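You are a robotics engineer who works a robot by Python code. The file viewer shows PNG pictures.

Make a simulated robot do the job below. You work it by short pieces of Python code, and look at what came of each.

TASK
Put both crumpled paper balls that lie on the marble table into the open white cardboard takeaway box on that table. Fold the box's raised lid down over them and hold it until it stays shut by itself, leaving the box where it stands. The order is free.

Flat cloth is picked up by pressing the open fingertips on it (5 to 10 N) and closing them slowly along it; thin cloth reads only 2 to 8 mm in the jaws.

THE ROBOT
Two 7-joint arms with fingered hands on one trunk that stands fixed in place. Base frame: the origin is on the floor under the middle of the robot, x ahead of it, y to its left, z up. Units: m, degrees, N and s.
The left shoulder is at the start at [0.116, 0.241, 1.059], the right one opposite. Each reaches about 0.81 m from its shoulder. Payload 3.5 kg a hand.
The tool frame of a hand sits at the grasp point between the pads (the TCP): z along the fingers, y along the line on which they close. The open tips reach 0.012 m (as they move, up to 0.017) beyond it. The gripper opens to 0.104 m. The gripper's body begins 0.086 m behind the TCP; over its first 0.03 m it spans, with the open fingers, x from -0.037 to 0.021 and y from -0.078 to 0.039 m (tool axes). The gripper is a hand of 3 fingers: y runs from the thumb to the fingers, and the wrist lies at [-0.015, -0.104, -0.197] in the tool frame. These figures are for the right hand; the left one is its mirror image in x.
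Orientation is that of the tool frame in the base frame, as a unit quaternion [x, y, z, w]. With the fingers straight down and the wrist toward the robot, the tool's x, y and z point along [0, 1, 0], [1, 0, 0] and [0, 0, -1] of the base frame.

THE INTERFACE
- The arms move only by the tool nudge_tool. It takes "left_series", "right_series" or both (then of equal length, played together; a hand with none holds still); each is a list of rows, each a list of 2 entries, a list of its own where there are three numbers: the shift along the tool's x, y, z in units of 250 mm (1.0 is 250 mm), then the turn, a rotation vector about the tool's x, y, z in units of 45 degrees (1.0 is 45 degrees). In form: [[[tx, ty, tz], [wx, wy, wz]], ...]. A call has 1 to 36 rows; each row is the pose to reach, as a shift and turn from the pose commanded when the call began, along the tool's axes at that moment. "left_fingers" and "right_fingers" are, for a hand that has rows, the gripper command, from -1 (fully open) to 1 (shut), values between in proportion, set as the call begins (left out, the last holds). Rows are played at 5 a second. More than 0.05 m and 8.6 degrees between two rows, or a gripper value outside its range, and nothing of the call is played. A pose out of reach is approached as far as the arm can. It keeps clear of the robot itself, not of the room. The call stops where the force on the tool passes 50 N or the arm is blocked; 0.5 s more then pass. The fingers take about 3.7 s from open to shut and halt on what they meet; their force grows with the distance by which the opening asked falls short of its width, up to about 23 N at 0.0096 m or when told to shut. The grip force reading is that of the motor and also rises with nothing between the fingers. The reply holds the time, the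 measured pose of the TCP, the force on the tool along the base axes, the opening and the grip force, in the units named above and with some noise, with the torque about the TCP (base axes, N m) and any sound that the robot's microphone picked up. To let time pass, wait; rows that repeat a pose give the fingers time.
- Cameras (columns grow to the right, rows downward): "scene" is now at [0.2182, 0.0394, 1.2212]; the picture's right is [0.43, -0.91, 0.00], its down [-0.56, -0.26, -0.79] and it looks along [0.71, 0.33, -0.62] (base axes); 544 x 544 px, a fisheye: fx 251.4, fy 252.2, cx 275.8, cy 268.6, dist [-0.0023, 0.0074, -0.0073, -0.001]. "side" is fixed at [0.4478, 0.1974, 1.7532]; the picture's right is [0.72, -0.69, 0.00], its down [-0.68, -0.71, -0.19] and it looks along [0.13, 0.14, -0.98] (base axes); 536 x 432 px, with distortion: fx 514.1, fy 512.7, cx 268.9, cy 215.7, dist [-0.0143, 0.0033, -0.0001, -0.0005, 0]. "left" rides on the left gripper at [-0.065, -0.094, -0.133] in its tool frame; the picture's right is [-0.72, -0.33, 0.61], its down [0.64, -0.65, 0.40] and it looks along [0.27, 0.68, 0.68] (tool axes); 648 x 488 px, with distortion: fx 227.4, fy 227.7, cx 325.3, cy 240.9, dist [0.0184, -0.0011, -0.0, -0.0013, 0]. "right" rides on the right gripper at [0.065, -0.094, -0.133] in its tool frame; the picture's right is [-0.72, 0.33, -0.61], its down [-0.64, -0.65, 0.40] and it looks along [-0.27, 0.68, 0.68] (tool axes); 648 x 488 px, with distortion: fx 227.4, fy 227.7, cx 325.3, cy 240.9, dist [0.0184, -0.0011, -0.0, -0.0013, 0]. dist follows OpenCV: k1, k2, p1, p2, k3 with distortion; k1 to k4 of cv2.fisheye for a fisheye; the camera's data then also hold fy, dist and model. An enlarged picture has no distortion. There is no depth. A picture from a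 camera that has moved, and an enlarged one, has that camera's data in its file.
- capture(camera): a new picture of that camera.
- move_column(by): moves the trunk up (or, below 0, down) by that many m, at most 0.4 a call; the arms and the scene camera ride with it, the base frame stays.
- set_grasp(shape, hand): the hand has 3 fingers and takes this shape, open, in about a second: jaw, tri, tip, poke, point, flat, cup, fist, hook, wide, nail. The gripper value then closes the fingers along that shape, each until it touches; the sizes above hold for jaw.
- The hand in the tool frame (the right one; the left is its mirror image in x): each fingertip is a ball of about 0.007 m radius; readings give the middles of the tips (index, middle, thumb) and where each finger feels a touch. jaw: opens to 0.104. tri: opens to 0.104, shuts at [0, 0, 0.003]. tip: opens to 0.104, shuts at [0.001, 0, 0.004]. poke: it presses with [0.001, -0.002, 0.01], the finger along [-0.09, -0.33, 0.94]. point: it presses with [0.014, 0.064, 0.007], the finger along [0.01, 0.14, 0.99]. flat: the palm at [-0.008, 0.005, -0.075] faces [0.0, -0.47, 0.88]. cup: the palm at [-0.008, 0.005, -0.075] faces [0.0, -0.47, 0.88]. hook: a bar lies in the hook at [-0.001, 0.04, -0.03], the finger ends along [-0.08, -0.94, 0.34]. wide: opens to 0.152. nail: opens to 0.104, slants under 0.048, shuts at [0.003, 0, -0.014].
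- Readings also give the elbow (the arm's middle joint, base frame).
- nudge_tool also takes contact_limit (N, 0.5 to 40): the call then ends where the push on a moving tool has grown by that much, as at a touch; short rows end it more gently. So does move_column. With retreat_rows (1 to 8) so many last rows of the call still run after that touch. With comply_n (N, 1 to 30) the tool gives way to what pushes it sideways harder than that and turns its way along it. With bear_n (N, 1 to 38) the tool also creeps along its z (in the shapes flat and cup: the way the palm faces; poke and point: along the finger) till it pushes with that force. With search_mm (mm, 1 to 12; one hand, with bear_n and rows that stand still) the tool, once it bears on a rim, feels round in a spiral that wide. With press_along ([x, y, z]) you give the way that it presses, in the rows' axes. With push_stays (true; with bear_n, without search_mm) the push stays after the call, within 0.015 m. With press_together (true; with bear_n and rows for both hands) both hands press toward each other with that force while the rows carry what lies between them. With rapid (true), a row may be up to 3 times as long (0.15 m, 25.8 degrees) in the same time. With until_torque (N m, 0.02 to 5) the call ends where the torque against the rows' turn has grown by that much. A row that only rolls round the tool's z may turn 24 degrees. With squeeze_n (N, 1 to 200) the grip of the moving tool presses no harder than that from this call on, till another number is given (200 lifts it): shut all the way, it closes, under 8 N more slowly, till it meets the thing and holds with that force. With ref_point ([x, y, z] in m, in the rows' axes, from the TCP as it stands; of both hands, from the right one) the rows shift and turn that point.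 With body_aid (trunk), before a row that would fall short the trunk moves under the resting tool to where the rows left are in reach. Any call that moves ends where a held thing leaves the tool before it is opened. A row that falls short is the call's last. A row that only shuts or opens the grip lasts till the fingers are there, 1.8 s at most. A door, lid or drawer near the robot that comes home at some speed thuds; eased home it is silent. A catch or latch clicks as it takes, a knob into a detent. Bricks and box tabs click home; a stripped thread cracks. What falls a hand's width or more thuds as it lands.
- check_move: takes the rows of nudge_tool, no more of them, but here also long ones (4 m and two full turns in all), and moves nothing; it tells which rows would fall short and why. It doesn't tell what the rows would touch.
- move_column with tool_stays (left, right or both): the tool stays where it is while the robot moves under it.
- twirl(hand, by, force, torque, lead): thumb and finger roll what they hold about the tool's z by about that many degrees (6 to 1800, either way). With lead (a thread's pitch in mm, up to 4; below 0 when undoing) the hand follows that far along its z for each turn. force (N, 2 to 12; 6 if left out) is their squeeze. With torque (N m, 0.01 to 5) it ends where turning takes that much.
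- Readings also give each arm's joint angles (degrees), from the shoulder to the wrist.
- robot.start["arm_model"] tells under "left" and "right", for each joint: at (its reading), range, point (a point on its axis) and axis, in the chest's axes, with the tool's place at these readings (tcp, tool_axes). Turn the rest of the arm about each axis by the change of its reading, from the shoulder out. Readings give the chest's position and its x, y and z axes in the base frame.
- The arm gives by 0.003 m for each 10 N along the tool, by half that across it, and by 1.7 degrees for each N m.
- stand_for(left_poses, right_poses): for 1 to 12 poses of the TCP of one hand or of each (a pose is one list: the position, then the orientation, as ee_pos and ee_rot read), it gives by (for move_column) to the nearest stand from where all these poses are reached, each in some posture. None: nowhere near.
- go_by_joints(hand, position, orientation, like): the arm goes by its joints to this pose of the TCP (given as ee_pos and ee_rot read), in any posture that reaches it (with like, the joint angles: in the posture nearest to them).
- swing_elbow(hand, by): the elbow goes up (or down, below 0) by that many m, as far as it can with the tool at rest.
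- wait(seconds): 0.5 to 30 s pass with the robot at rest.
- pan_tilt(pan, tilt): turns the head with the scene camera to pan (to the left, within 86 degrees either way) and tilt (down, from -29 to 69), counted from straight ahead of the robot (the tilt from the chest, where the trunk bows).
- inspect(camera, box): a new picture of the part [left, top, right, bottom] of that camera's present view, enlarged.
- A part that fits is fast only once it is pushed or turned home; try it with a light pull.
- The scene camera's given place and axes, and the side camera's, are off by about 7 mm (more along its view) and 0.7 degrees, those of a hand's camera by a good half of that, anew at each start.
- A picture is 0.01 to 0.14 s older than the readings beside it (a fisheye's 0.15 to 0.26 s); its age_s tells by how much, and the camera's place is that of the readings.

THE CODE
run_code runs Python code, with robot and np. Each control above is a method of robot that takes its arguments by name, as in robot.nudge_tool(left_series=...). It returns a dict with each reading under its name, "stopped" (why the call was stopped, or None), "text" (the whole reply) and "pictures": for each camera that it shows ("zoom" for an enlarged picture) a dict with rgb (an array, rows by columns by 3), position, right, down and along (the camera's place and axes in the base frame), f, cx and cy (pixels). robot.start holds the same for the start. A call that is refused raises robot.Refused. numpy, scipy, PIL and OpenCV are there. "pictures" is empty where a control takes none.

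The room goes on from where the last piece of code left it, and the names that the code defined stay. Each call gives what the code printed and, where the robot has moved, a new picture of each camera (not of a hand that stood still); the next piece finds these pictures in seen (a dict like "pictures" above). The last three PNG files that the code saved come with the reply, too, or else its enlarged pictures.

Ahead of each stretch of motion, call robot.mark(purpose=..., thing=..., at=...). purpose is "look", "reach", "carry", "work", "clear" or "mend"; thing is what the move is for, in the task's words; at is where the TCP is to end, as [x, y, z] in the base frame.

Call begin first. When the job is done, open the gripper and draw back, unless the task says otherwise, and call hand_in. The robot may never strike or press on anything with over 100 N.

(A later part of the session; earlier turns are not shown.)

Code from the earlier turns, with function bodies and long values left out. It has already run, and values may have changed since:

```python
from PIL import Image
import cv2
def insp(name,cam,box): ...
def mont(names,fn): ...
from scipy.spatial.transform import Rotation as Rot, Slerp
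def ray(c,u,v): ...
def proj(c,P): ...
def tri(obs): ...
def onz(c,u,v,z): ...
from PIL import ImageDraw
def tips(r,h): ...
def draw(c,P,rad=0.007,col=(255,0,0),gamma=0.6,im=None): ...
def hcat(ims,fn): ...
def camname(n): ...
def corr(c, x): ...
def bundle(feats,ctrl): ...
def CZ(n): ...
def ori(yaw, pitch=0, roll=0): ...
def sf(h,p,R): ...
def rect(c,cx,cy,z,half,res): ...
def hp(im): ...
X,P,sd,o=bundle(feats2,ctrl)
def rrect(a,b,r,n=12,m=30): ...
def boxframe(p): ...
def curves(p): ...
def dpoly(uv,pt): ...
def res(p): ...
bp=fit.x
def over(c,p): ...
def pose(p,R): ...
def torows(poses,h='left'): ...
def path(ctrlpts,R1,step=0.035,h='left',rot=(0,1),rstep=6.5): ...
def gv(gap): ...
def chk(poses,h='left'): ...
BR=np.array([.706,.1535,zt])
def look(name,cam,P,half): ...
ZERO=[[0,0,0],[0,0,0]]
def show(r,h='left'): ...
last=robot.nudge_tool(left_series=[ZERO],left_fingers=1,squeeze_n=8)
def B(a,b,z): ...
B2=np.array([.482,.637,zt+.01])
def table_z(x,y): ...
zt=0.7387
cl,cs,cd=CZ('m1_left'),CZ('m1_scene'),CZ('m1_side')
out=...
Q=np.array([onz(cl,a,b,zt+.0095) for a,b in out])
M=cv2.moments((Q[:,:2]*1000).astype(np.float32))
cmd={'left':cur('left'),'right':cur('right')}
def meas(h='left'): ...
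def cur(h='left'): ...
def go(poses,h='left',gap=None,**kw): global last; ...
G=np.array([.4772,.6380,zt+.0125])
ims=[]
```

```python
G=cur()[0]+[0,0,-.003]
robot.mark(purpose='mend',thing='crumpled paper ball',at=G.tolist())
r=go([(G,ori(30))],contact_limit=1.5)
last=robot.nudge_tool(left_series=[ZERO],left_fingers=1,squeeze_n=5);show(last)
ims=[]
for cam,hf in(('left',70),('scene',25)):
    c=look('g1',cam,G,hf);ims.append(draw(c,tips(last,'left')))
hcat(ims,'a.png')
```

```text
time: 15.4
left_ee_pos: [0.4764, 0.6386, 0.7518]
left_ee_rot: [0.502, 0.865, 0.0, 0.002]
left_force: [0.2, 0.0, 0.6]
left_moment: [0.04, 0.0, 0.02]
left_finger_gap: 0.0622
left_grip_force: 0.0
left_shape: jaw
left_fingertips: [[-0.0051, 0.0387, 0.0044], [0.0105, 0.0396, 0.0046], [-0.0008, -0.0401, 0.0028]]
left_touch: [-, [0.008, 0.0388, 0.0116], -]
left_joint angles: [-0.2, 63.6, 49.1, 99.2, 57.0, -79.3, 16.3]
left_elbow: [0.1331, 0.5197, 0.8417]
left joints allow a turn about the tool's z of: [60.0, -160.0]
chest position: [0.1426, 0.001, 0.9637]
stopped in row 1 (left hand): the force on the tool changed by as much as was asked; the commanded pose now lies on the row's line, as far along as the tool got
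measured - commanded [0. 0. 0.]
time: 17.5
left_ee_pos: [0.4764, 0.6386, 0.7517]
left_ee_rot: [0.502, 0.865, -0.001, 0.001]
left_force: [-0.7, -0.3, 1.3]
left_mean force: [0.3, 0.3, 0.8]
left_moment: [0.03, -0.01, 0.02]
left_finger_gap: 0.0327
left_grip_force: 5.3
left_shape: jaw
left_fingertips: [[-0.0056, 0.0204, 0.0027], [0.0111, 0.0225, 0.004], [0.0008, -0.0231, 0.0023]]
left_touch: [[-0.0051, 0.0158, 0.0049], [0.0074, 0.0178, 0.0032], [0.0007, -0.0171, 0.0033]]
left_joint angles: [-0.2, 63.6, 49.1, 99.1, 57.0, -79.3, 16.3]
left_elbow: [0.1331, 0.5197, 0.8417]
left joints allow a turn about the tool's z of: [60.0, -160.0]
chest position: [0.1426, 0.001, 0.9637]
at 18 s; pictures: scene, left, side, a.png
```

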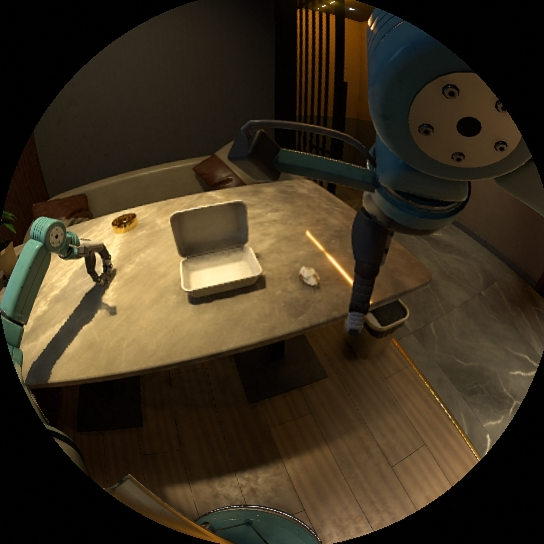

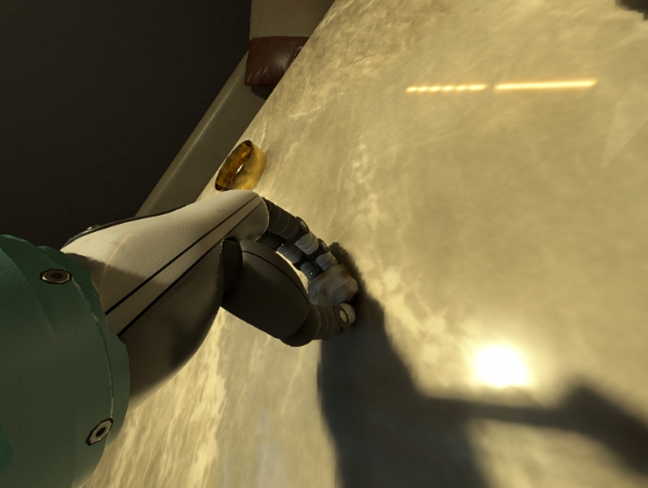

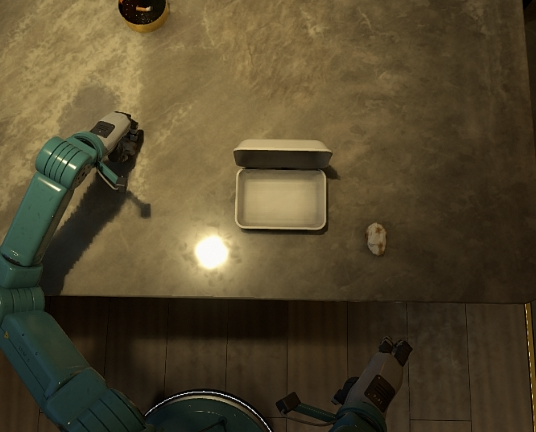

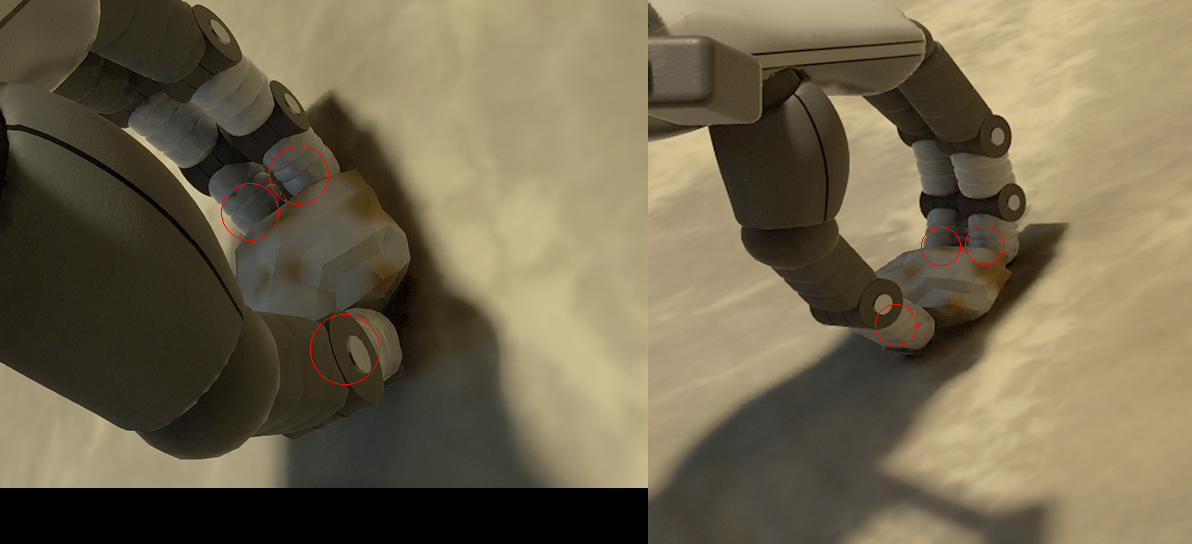

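```python
zt=0.740
D1=B(-.033,-.003,zt+.021)
robot.mark(purpose='carry',thing='crumpled paper ball',at=D1.tolist())
p0,R0=cur()
r=go([(p0+[0,0,d],R0) for d in(.005,.013,.023)])
if r['stopped'] is None and r['left_finger_gap']>0.0305:
    pl=path([p0+[0,0,.07],B(-.19,-.025,.825),B(-.05,-.012,.825),B(-.033,-.003,.798)],ori(0),step=.032,rot=(.1,.85))
    go(pl)
ims=[]
for cam,hf in(('left',130),('scene',55)):
    c=look('g1',cam,meas()[0],hf);ims.append(draw(c,tips(last,'left'),im=over(c,bp)))
hcat(ims,'a.png')
```

```text
time: 18.6
left_ee_pos: [0.4772, 0.6373, 0.7753]
left_ee_rot: [0.502, 0.865, -0.001, 0.001]
left_force: [0.4, 1.0, -0.5]
left_moment: [0.02, 0.04, 0.03]
left_finger_gap: 0.0277
left_grip_force: 4.9
left_shape: jaw
left_fingertips: [[-0.0066, 0.0193, 0.0039], [0.0111, 0.0207, 0.0032], [0.0003, -0.0231, 0.0027]]
left_touch: [[-0.0044, 0.0145, 0.0047], [0.0078, 0.0159, 0.0051], [0.0003, -0.0169, 0.0022]]
left_joint angles: [0.7, 65.7, 50.8, 99.2, 58.4, -82.3, 16.7]
left_elbow: [0.1361, 0.5236, 0.8502]
left joints allow a turn about the tool's z of: [70.0, -150.0]
chest position: [0.1427, 0.001, 0.9637]
measured - commanded [ 0.0008 -0.0013  0.0005]
at 19 s; pictures: scene, left, side, a.png
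```

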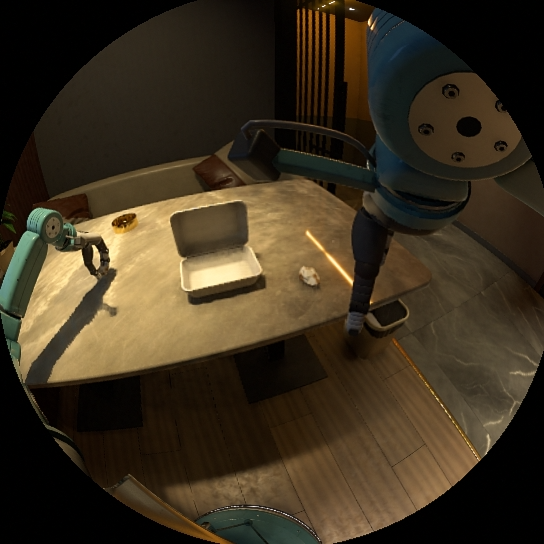

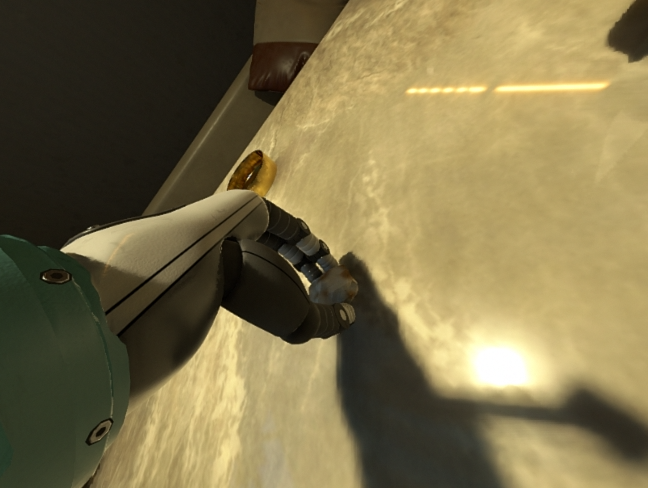

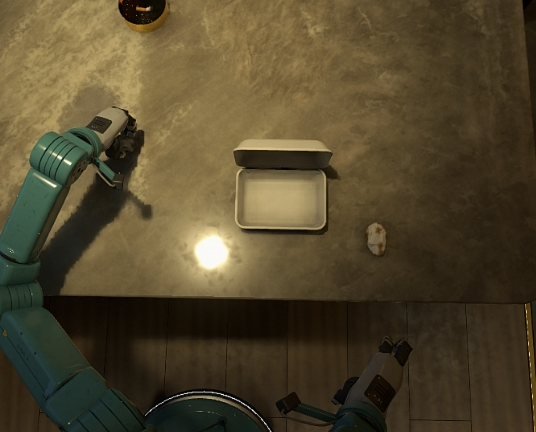

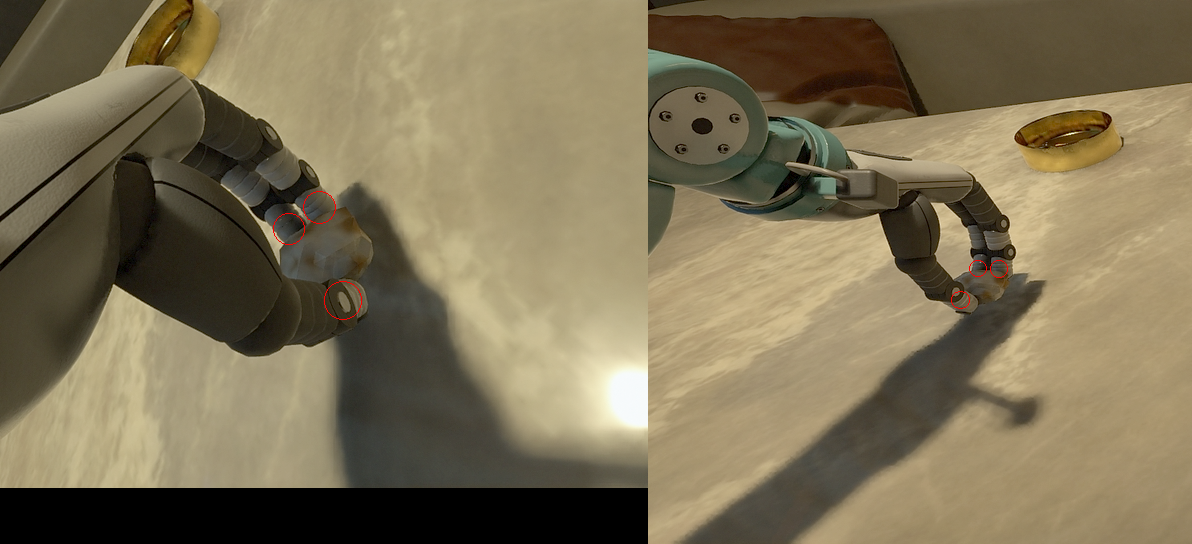

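```python
c0=look('g0','left',meas()[0],45);i0=draw(c0,tips(last,'left'))
last=robot.wait(seconds=0.7);show(last)
c=look('g1','left',meas()[0],45)
hcat([i0,draw(c,tips(last,'left'))],'a.png')
```

```text
time: 19.3
left_ee_pos: [0.4771, 0.6374, 0.775]
left_ee_rot: [0.502, 0.865, -0.001, 0.001]
left_force: [0.8, 0.6, 0.2]
left_mean force: [-0.02, 0.3, 0.28]
left_moment: [-0.01, 0.0, 0.0]
left_finger_gap: 0.0274
left_grip_force: 5.0
left_shape: jaw
left_fingertips: [[-0.0066, 0.0193, 0.0039], [0.0111, 0.0207, 0.0032], [0.0003, -0.0231, 0.0027]]
left_touch: [[-0.0059, 0.0144, 0.005], [0.0086, 0.0147, 0.0031], [0.0001, -0.0166, 0.0035]]
left_joint angles: [0.7, 65.7, 50.8, 99.2, 58.4, -82.3, 16.7]
left_elbow: [0.1361, 0.5236, 0.8502]
chest position: [0.1426, 0.001, 0.9637]
at 19 s; pictures: scene, side, a.png
```

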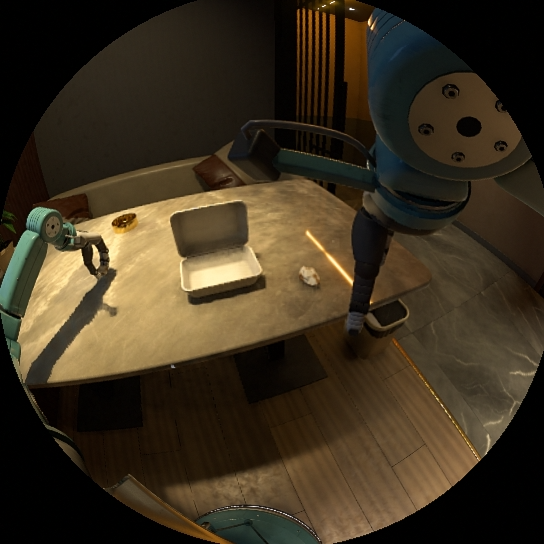

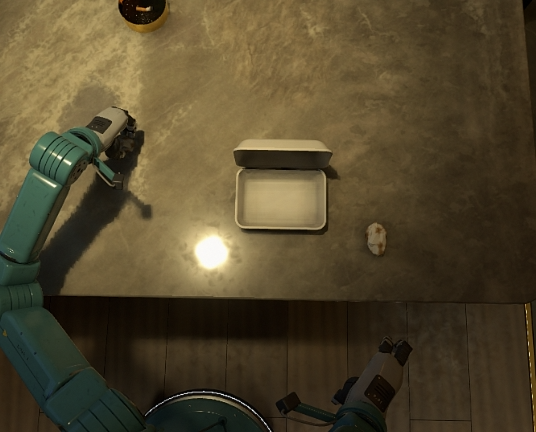

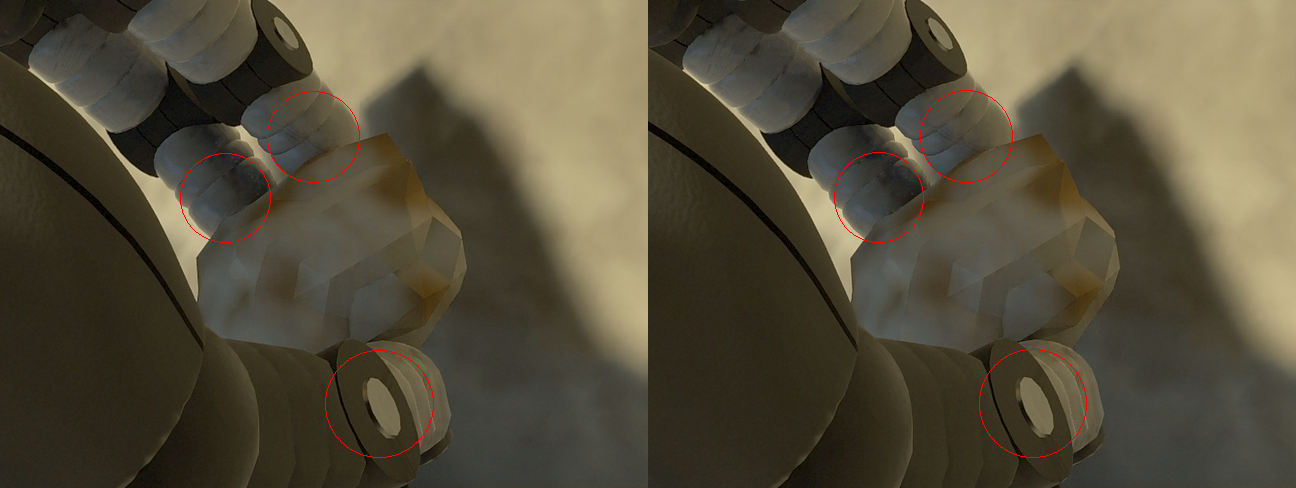

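```python
robot.mark(purpose='carry',thing='crumpled paper ball',at=D1.tolist())
p0,_=cur()
pl=path([p0+[0,-.015,.035],B(-.19,-.025,.825),B(-.05,-.012,.825),B(-.033,-.003,.798)],ori(0),step=.03,rot=(.1,.85))
go(pl)
ims=[]
for cam,hf in(('left',130),('scene',55)):
    c=look('g1',cam,meas()[0],hf);ims.append(draw(c,tips(last,'left'),im=over(c,bp)))
hcat(ims,'a.png')
```

```text
time: 23.0
left_ee_pos: [0.5997, 0.3605, 0.7964]
left_ee_rot: [0.706, 0.708, -0.001, -0.002]
left_force: [-0.2, -0.6, 1.0]
left_moment: [-0.03, 0.02, -0.03]
left_finger_gap: 0.0244
left_grip_force: 4.6
left_shape: jaw
left_fingertips: [[-0.0066, 0.0193, 0.0039], [0.0115, 0.0195, 0.0046], [-0.0005, -0.022, 0.0028]]
left_touch: [[-0.0042, 0.0137, 0.0051], [0.0076, 0.0133, 0.0035], [-0.0004, -0.0155, 0.0032]]
left_joint angles: [-12.7, 112.7, 32.8, 114.4, 77.4, -50.2, 48.5]
left_elbow: [0.259, 0.5156, 1.0464]
left joints allow a turn about the tool's z of: [150.0, -140.0]
chest position: [0.1427, 0.001, 0.9635]
measured - commanded [ 0.003   0.     -0.0016]
at 23 s; pictures: scene, left, side, a.png
```

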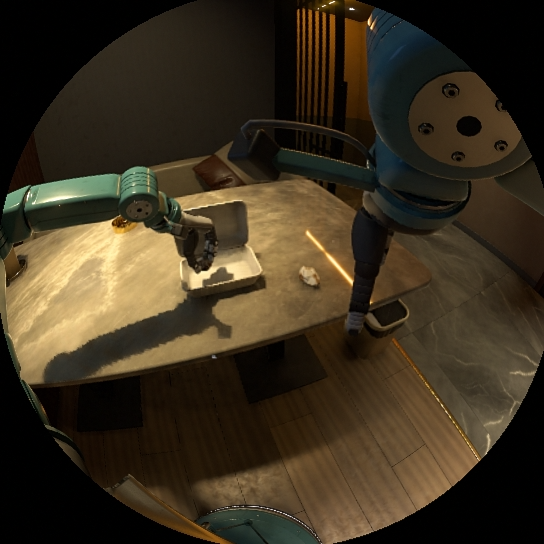

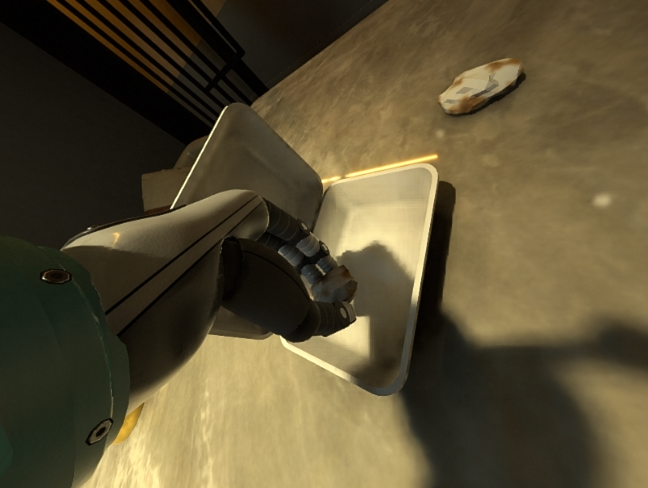

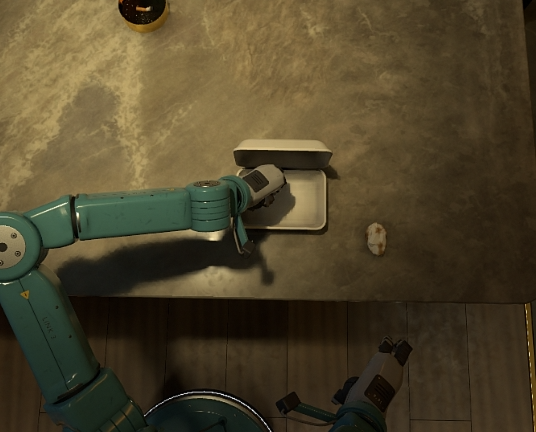

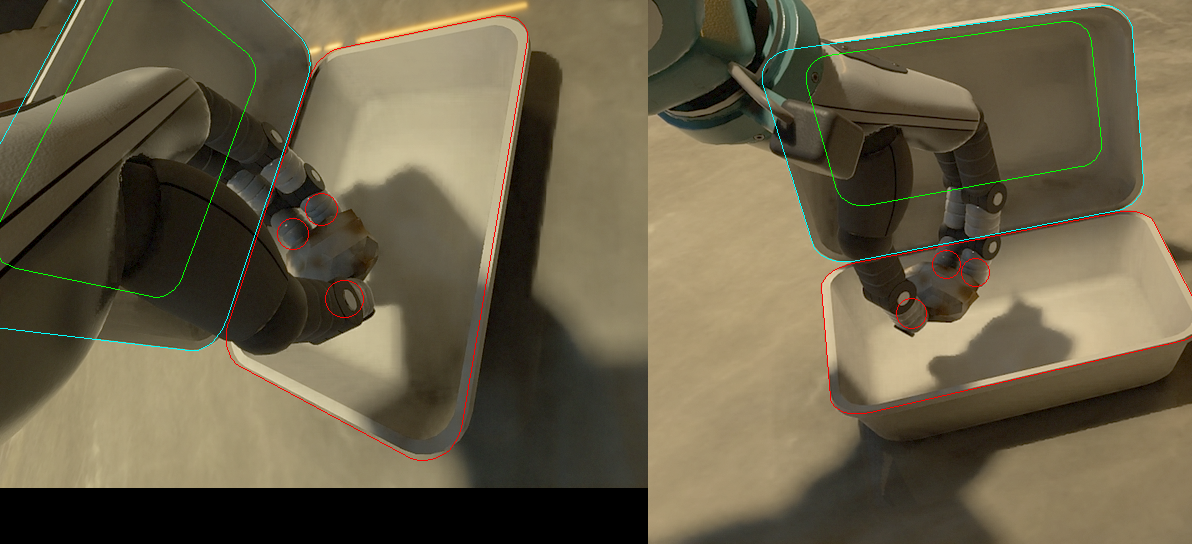

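```python
c_r=look('r1','left',BR+[0,0,.012],60)
D1=B(-.036,-.003,zt+.028)
robot.mark(purpose='carry',thing='crumpled paper ball',at=D1.tolist())
go(path([D1],ori(0),step=.012))
robot.mark(purpose='clear',thing='crumpled paper ball',at=D1.tolist())
last=robot.nudge_tool(left_series=[ZERO],left_fingers=gv(.05));show(last)
ims=[]
for cam,hf in(('left',130),('scene',55)):
    c=look('g1',cam,meas()[0],hf);ims.append(draw(c,tips(last,'left'),im=over(c,bp)))
hcat(ims,'a.png')
def grid(c,x,y,z,half=.05):
    im=Image.fromarray((255*(rect(c,x,y,z,half,half/200)/255.)**.55).astype(np.uint8));d=ImageDraw.Draw(im);m=int(round(half/.01))
    for k in range(2*m+1): q=k*200/m;col='red' if k==m else 'gray';d.line([(q,0),(q,400)],fill=col);d.line([(0,q),(400,q)],fill=col)
    return im
cs=[c_r]+[look('r1',k,BR+[0,0,.012],32) for k in('scene','side','right')]
hcat([grid(c,.706,.1535,zt+.012) for c in cs],'b.png')
hcat([draw(c,P[:3],.0005) for c in (cs[0],cs[1],cs[3])],'c.png')
```

```text
time: 24.2
left_ee_pos: [0.5974, 0.3614, 0.7658]
left_ee_rot: [0.706, 0.708, -0.001, -0.002]
left_force: [-0.5, -0.1, 1.1]
left_moment: [0.01, 0.0, -0.02]
left_finger_gap: 0.0268
left_grip_force: 4.9
left_shape: jaw
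left_fingertips: [[-0.0066, 0.0193, 0.0039], [0.0119, 0.0193, 0.0046], [-0.0002, -0.0221, 0.0024]]
left_touch: [[-0.0036, 0.0132, 0.0053], [0.0087, 0.0151, 0.0038], [0.0003, -0.0162, 0.0031]]
left_joint angles: [-16.3, 112.1, 31.1, 115.3, 71.7, -46.7, 52.1]
left_elbow: [0.2595, 0.5131, 1.0375]
left joints allow a turn about the tool's z of: [160.0, -140.0]
chest position: [0.1428, 0.001, 0.9635]
measured - commanded [ 0.0028 -0.0012 -0.0022]
time: 25.6
left_ee_pos: [0.5975, 0.3613, 0.7663]
left_ee_rot: [0.706, 0.708, -0.001, -0.002]
left_force: [0.3, 0.5, 0.1]
left_mean force: [0.01, -0.03, -0.15]
left_moment: [0.01, 0.0, 0.02]
left_finger_gap: 0.0487
left_grip_force: 0.1
left_shape: jaw
left_fingertips: [[-0.0051, 0.0319, 0.0046], [0.0115, 0.033, 0.0037], [-0.0004, -0.0333, 0.0025]]
left_joint angles: [-16.2, 112.2, 31.1, 115.3, 71.7, -46.7, 52.1]
left_elbow: [0.2595, 0.5131, 1.0375]
left joints allow a turn about the tool's z of: [160.0, -140.0]
chest position: [0.1427, 0.001, 0.9635]
at 26 s; pictures: scene, left, side, a.png, b.png, c.png
```

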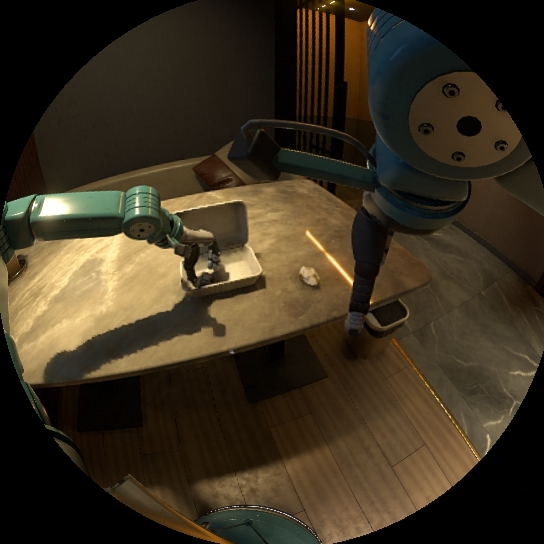

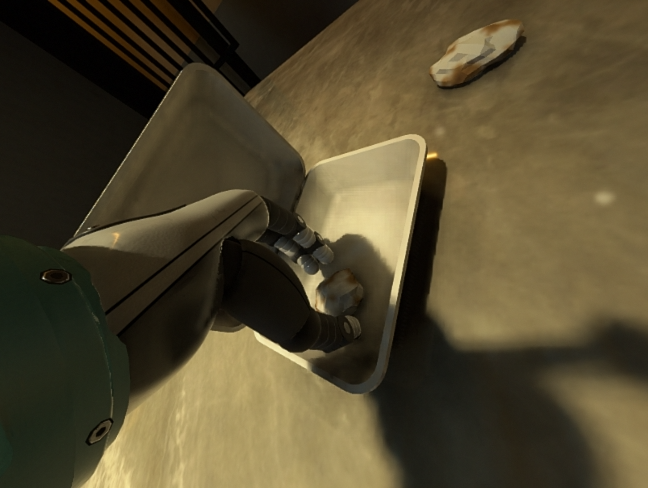

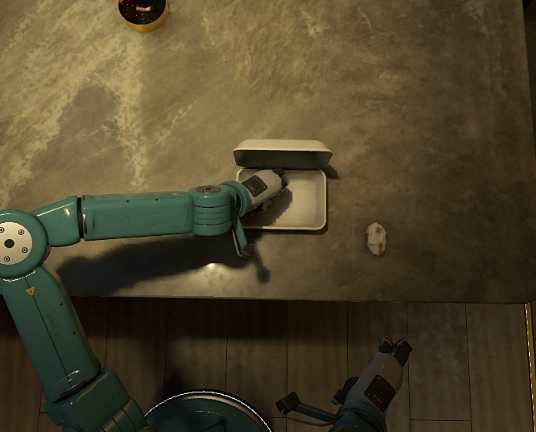

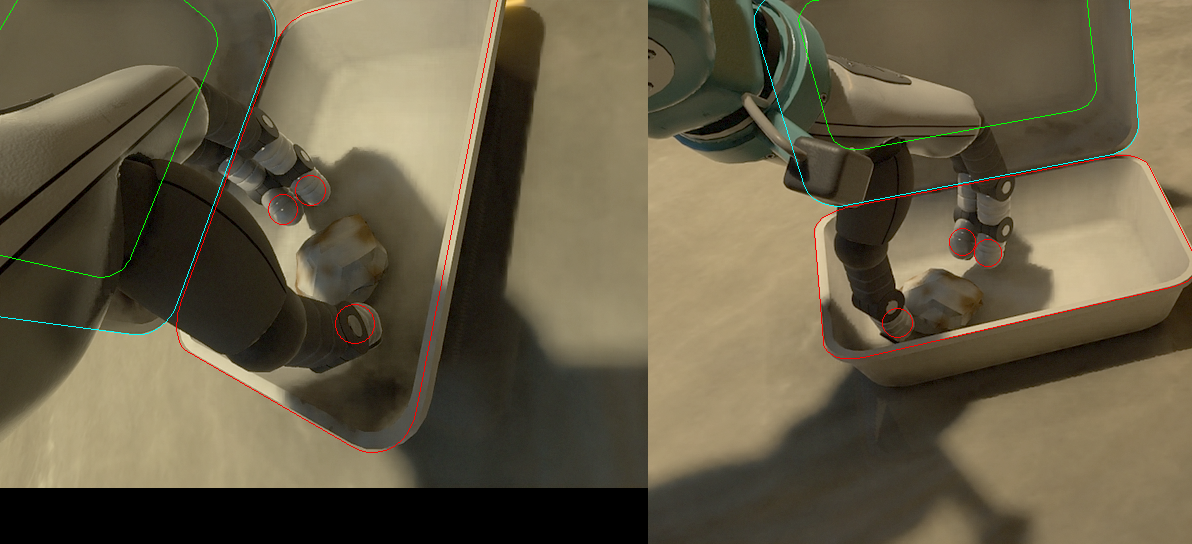

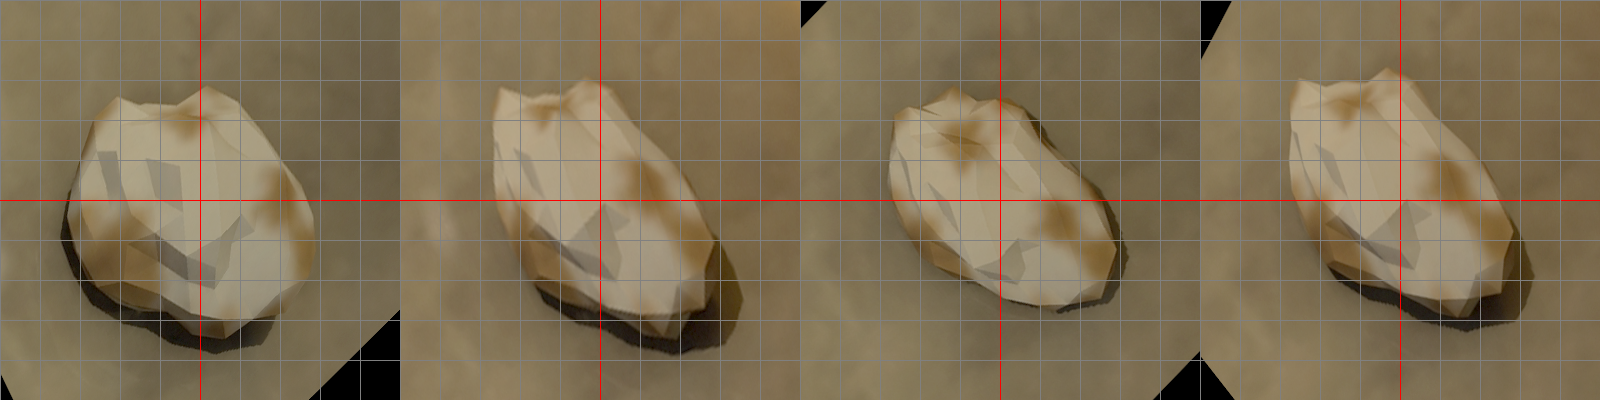

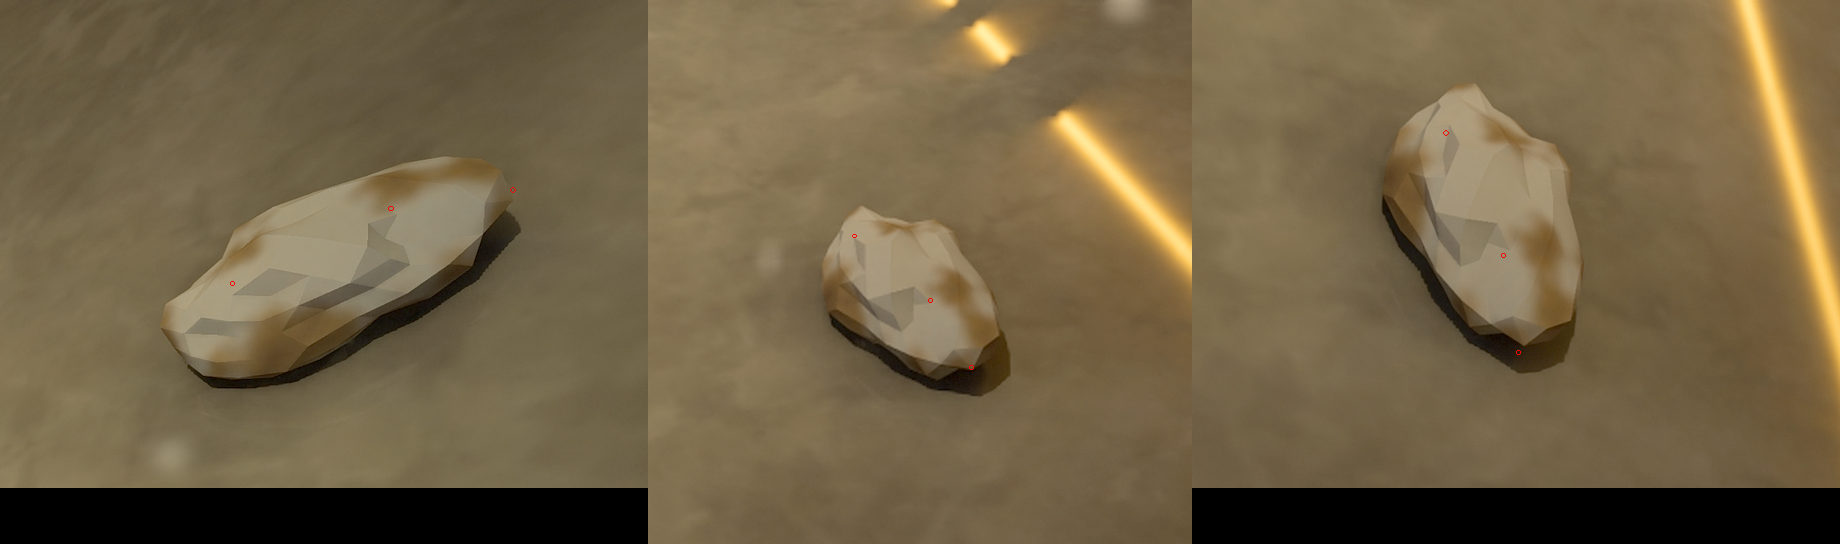

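```python
BR=np.array([.7058,.1535,zt])
G=BR+[0,0,.0135]
pl=path([B(-.036,-.004,.815),B(.06,-.045,.83),BR+[0,0,.085],BR+[0,0,.05]],ori(-44),step=.035,rot=(.15,.9))
t=chk(pl+[(G,ori(-44))])
if 'every row is in reach' in t:
    robot.mark(purpose='reach',thing='second crumpled paper ball',at=G.tolist())
    go(pl,gap=.068)
    ims=[]
    for cam,hf in(('left',80),('scene',35),('right',45)):
        c=look('g2',cam,BR+[0,0,.025],hf);im=draw(c,tips(last,'left'));ims.append(draw(c,P[:3],.0006,(0,0,255),im=im))
    hcat(ims,'a.png')
    hcat([grid(CZ('g2_left'),.706,.1535,zt+.012)],'b.png')
```

```text
check: every row is in reach
left fingertips at the last pose, as now bent (base frame): [[0.728, 0.127, 0.747], [0.74, 0.138, 0.747], [0.685, 0.176, 0.748]]
time: 28.7
left_ee_pos: [0.7082, 0.1542, 0.787]
left_ee_rot: [0.919, 0.393, -0.001, -0.003]
left_force: [0.1, 0.2, 0.5]
left_moment: [0.01, -0.03, 0.0]
left_finger_gap: 0.0668
left_grip_force: 0.1
left_shape: jaw
left_fingertips: [[-0.0059, 0.0405, 0.0045], [0.0116, 0.0414, 0.0038], [0.0001, -0.0425, 0.0033]]
left_joint angles: [-45.0, 146.7, 59.3, 79.3, 116.6, -39.8, -8.0]
left_elbow: [0.4112, 0.3882, 1.0391]
left joints allow a turn about the tool's z of: [20.0, -40.0]
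chest position: [0.1427, 0.0009, 0.9635]
measured - commanded [ 0.0024  0.0007 -0.003 ]
at 29 s; pictures: scene, left, side, a.png, b.png
```

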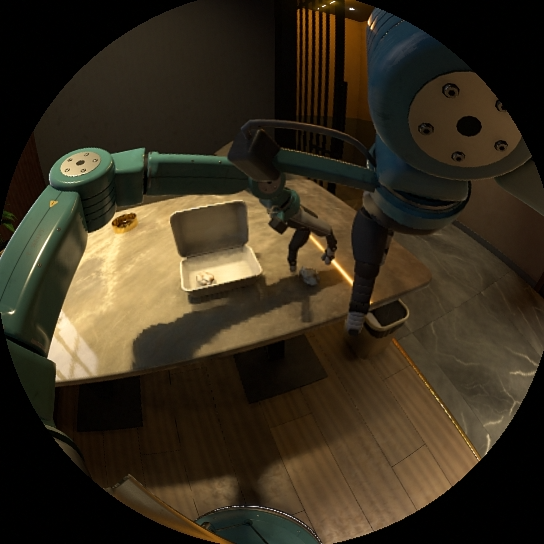

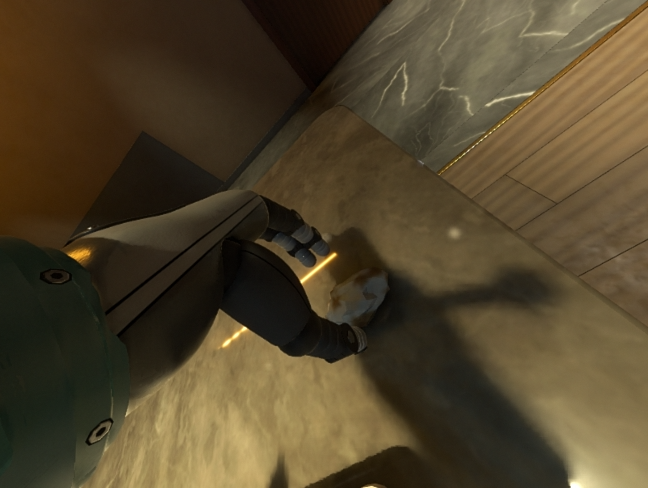

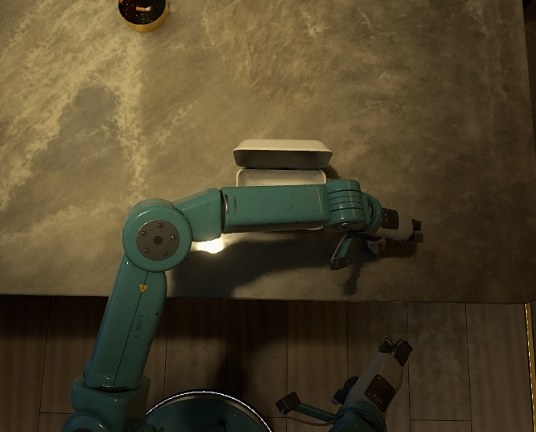

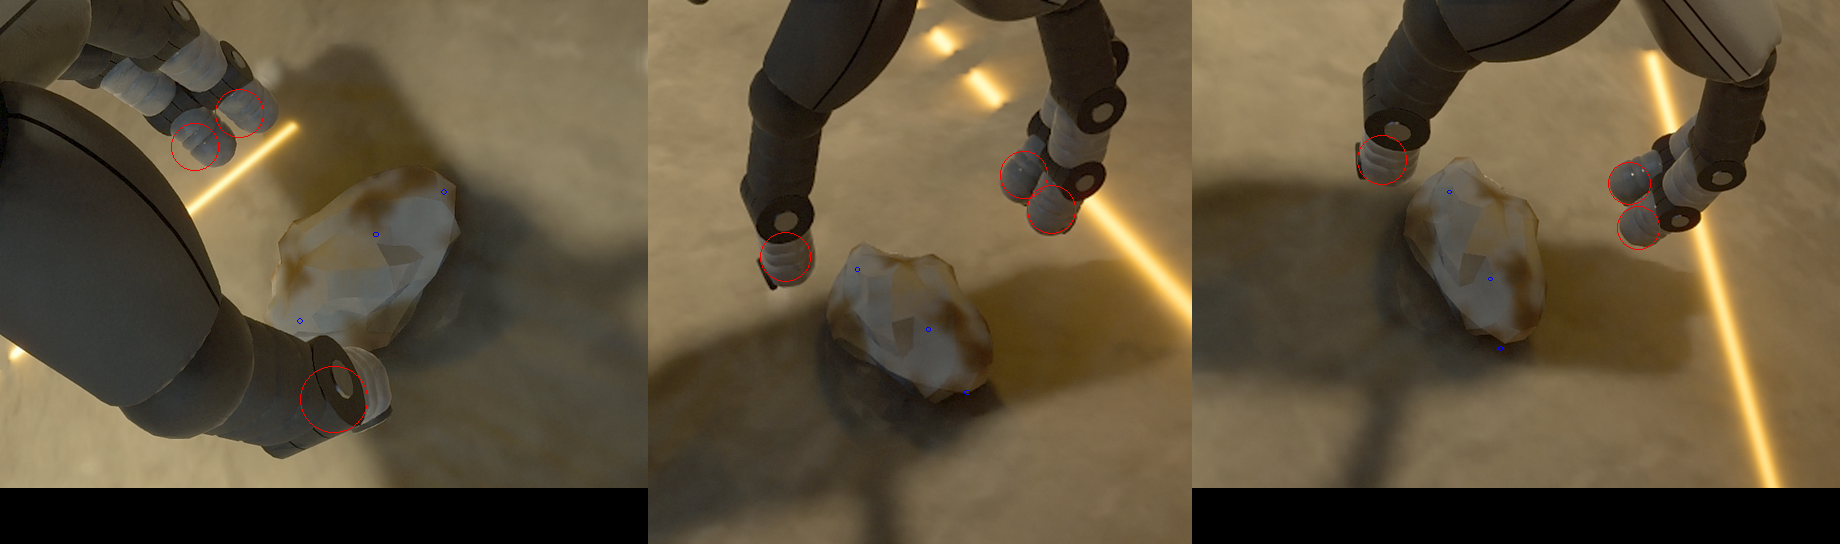

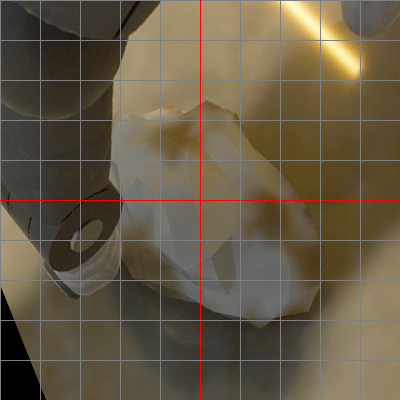

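```python
cmd['left']=(meas()[0],cmd['left'][1])
G=np.array([.7053,.1528,zt+.0122])
robot.mark(purpose='reach',thing='second crumpled paper ball',at=G.tolist())
r=go(path([G+[0,0,.015],G],ori(-44),step=.012),contact_limit=2)
if meas()[0][2]<zt+.0145:
    last=robot.nudge_tool(left_series=[ZERO],left_fingers=1,squeeze_n=5);show(last)
ims=[]
for cam,hf in(('left',70),('scene',30),('right',40)):
    c=look('g2',cam,BR+[0,0,.015],hf);ims.append(draw(c,tips(last,'left')))
hcat(ims,'a.png')
```

```text
time: 30.6
left_ee_pos: [0.7051, 0.1505, 0.7522]
left_ee_rot: [0.919, 0.393, -0.001, -0.003]
left_force: [-0.2, 0.2, 0.7]
left_moment: [0.0, 0.03, 0.01]
left_finger_gap: 0.0668
left_grip_force: 0.0
left_shape: jaw
left_fingertips: [[-0.0059, 0.0405, 0.0045], [0.0116, 0.0414, 0.0038], [0.0001, -0.0425, 0.0033]]
left_joint angles: [-48.7, 146.7, 59.4, 80.3, 112.5, -36.5, -5.7]
left_elbow: [0.4185, 0.386, 1.0211]
left joints allow a turn about the tool's z of: [20.0, -40.0]
chest position: [0.1428, 0.0009, 0.9636]
measured - commanded [-0.0002 -0.0023  0.    ]
time: 32.7
left_ee_pos: [0.7051, 0.1507, 0.7521]
left_ee_rot: [0.919, 0.394, -0.001, -0.002]
left_force: [-0.8, 0.2, -0.5]
left_mean force: [0.11, -0.31, 0.1]
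left_moment: [-0.03, 0.02, 0.03]
left_finger_gap: 0.0336
left_grip_force: 5.1
left_shape: jaw
left_fingertips: [[-0.0055, 0.0234, 0.0049], [0.0111, 0.021, 0.0041], [0.0004, -0.0266, 0.0027]]
left_touch: [[-0.0051, 0.0185, 0.0055], [0.0099, 0.0159, 0.0026], [0.0016, -0.0207, 0.003]]
left_joint angles: [-48.7, 146.6, 59.3, 80.4, 112.5, -36.4, -5.7]
left_elbow: [0.4185, 0.386, 1.0211]
left joints allow a turn about the tool's z of: [20.0, -40.0]
chest position: [0.1427, 0.001, 0.9636]
at 33 s; pictures: scene, left, side, a.png
```

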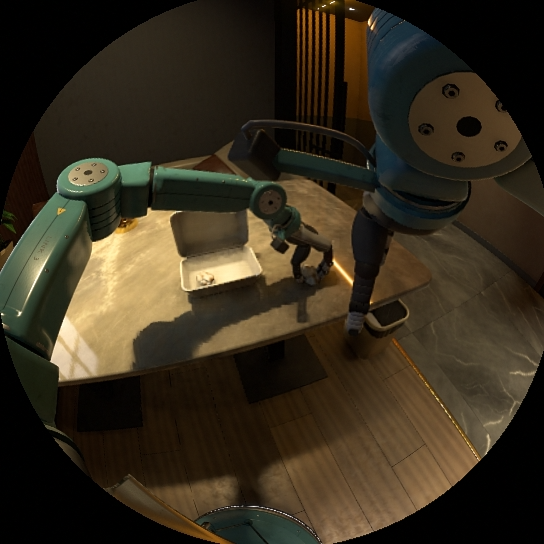

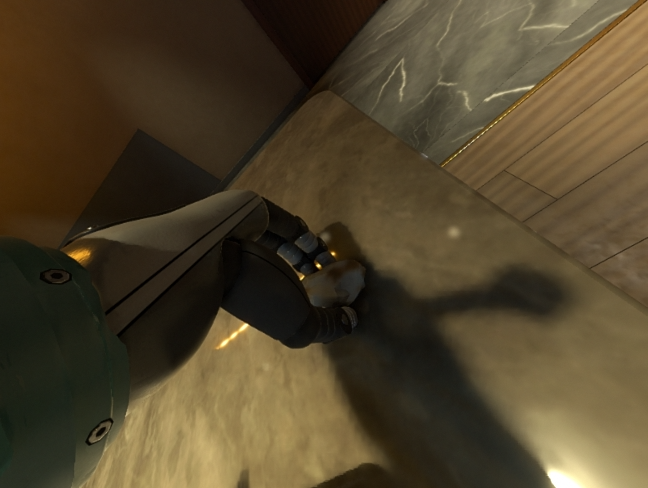

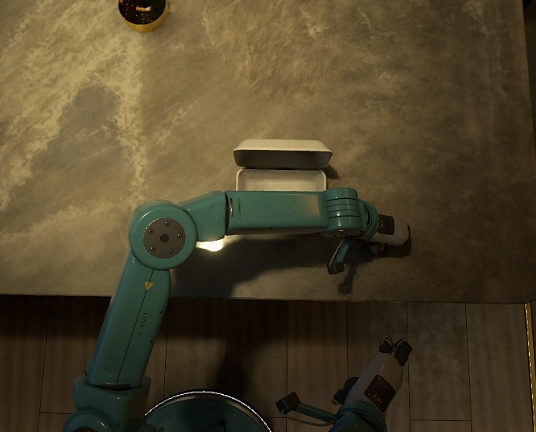

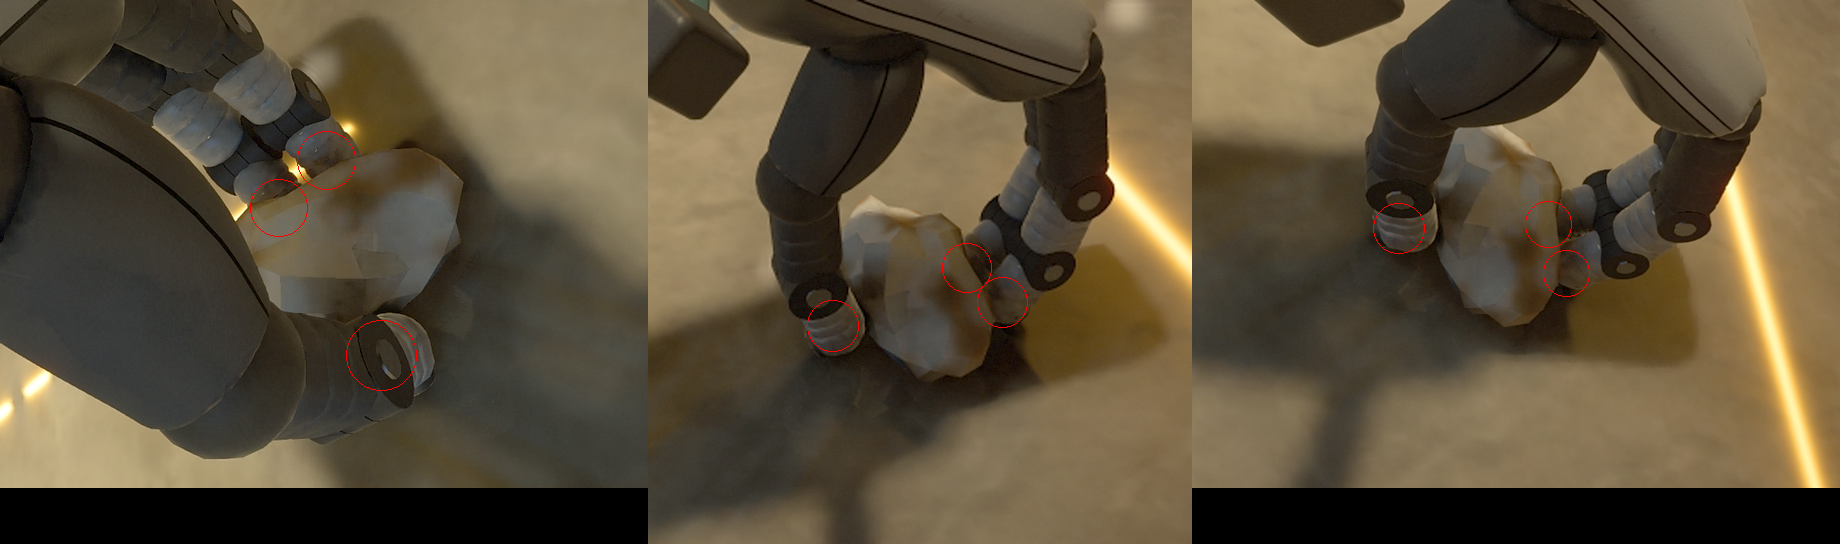

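```python
cmd['left']=(meas()[0],cmd['left'][1])
D2=B(.023,-.002,zt+.022)
p0,R0=cur()
pl=path([p0+[0,0,.07],B(.11,-.035,.83),B(.03,-.004,.825),B(.023,-.002,.798)],ori(-22),step=.025,rot=(.15,.9))
pl=[(p0+[0,0,.004],R0)]+pl
t=chk(pl+[(D2,ori(-22))])
if 'every row is in reach' in t:
    robot.mark(purpose='carry',thing='second crumpled paper ball',at=D2.tolist())
    go(pl)
ims=[]
for cam,hf in(('left',130),('scene',55)):
    c=look('g1',cam,meas()[0],hf);ims.append(draw(c,tips(last,'left'),im=over(c,bp)))
hcat(ims,'a.png')
```

```text
check: every row is in reach
left fingertips at the last pose, as now bent (base frame): [[0.656, 0.308, 0.759], [0.661, 0.325, 0.759], [0.612, 0.332, 0.76]]
time: 36.0
left_ee_pos: [0.6374, 0.3216, 0.7997]
left_ee_rot: [0.829, 0.559, 0.0, -0.004]
left_force: [0.6, 0.2, 0.4]
left_moment: [0.0, 0.04, 0.0]
left_finger_gap: 0.0322
left_grip_force: 5.2
left_shape: jaw
left_fingertips: [[-0.0062, 0.0215, 0.0029], [0.011, 0.0196, 0.003], [0.0003, -0.0252, 0.0034]]
left_touch: [[-0.0054, 0.016, 0.0037], [0.0102, 0.0139, 0.0007], [0.0019, -0.0203, 0.0027]]
left_joint angles: [-26.2, 119.2, 44.5, 101.8, 97.8, -42.2, 14.1]
left_elbow: [0.2985, 0.4939, 1.0433]
left joints allow a turn about the tool's z of: [100.0, -120.0]
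chest position: [0.1427, 0.001, 0.9636]
measured - commanded [0.0005 0.0001 0.0017]
at 36 s; pictures: scene, left, side, a.png
```

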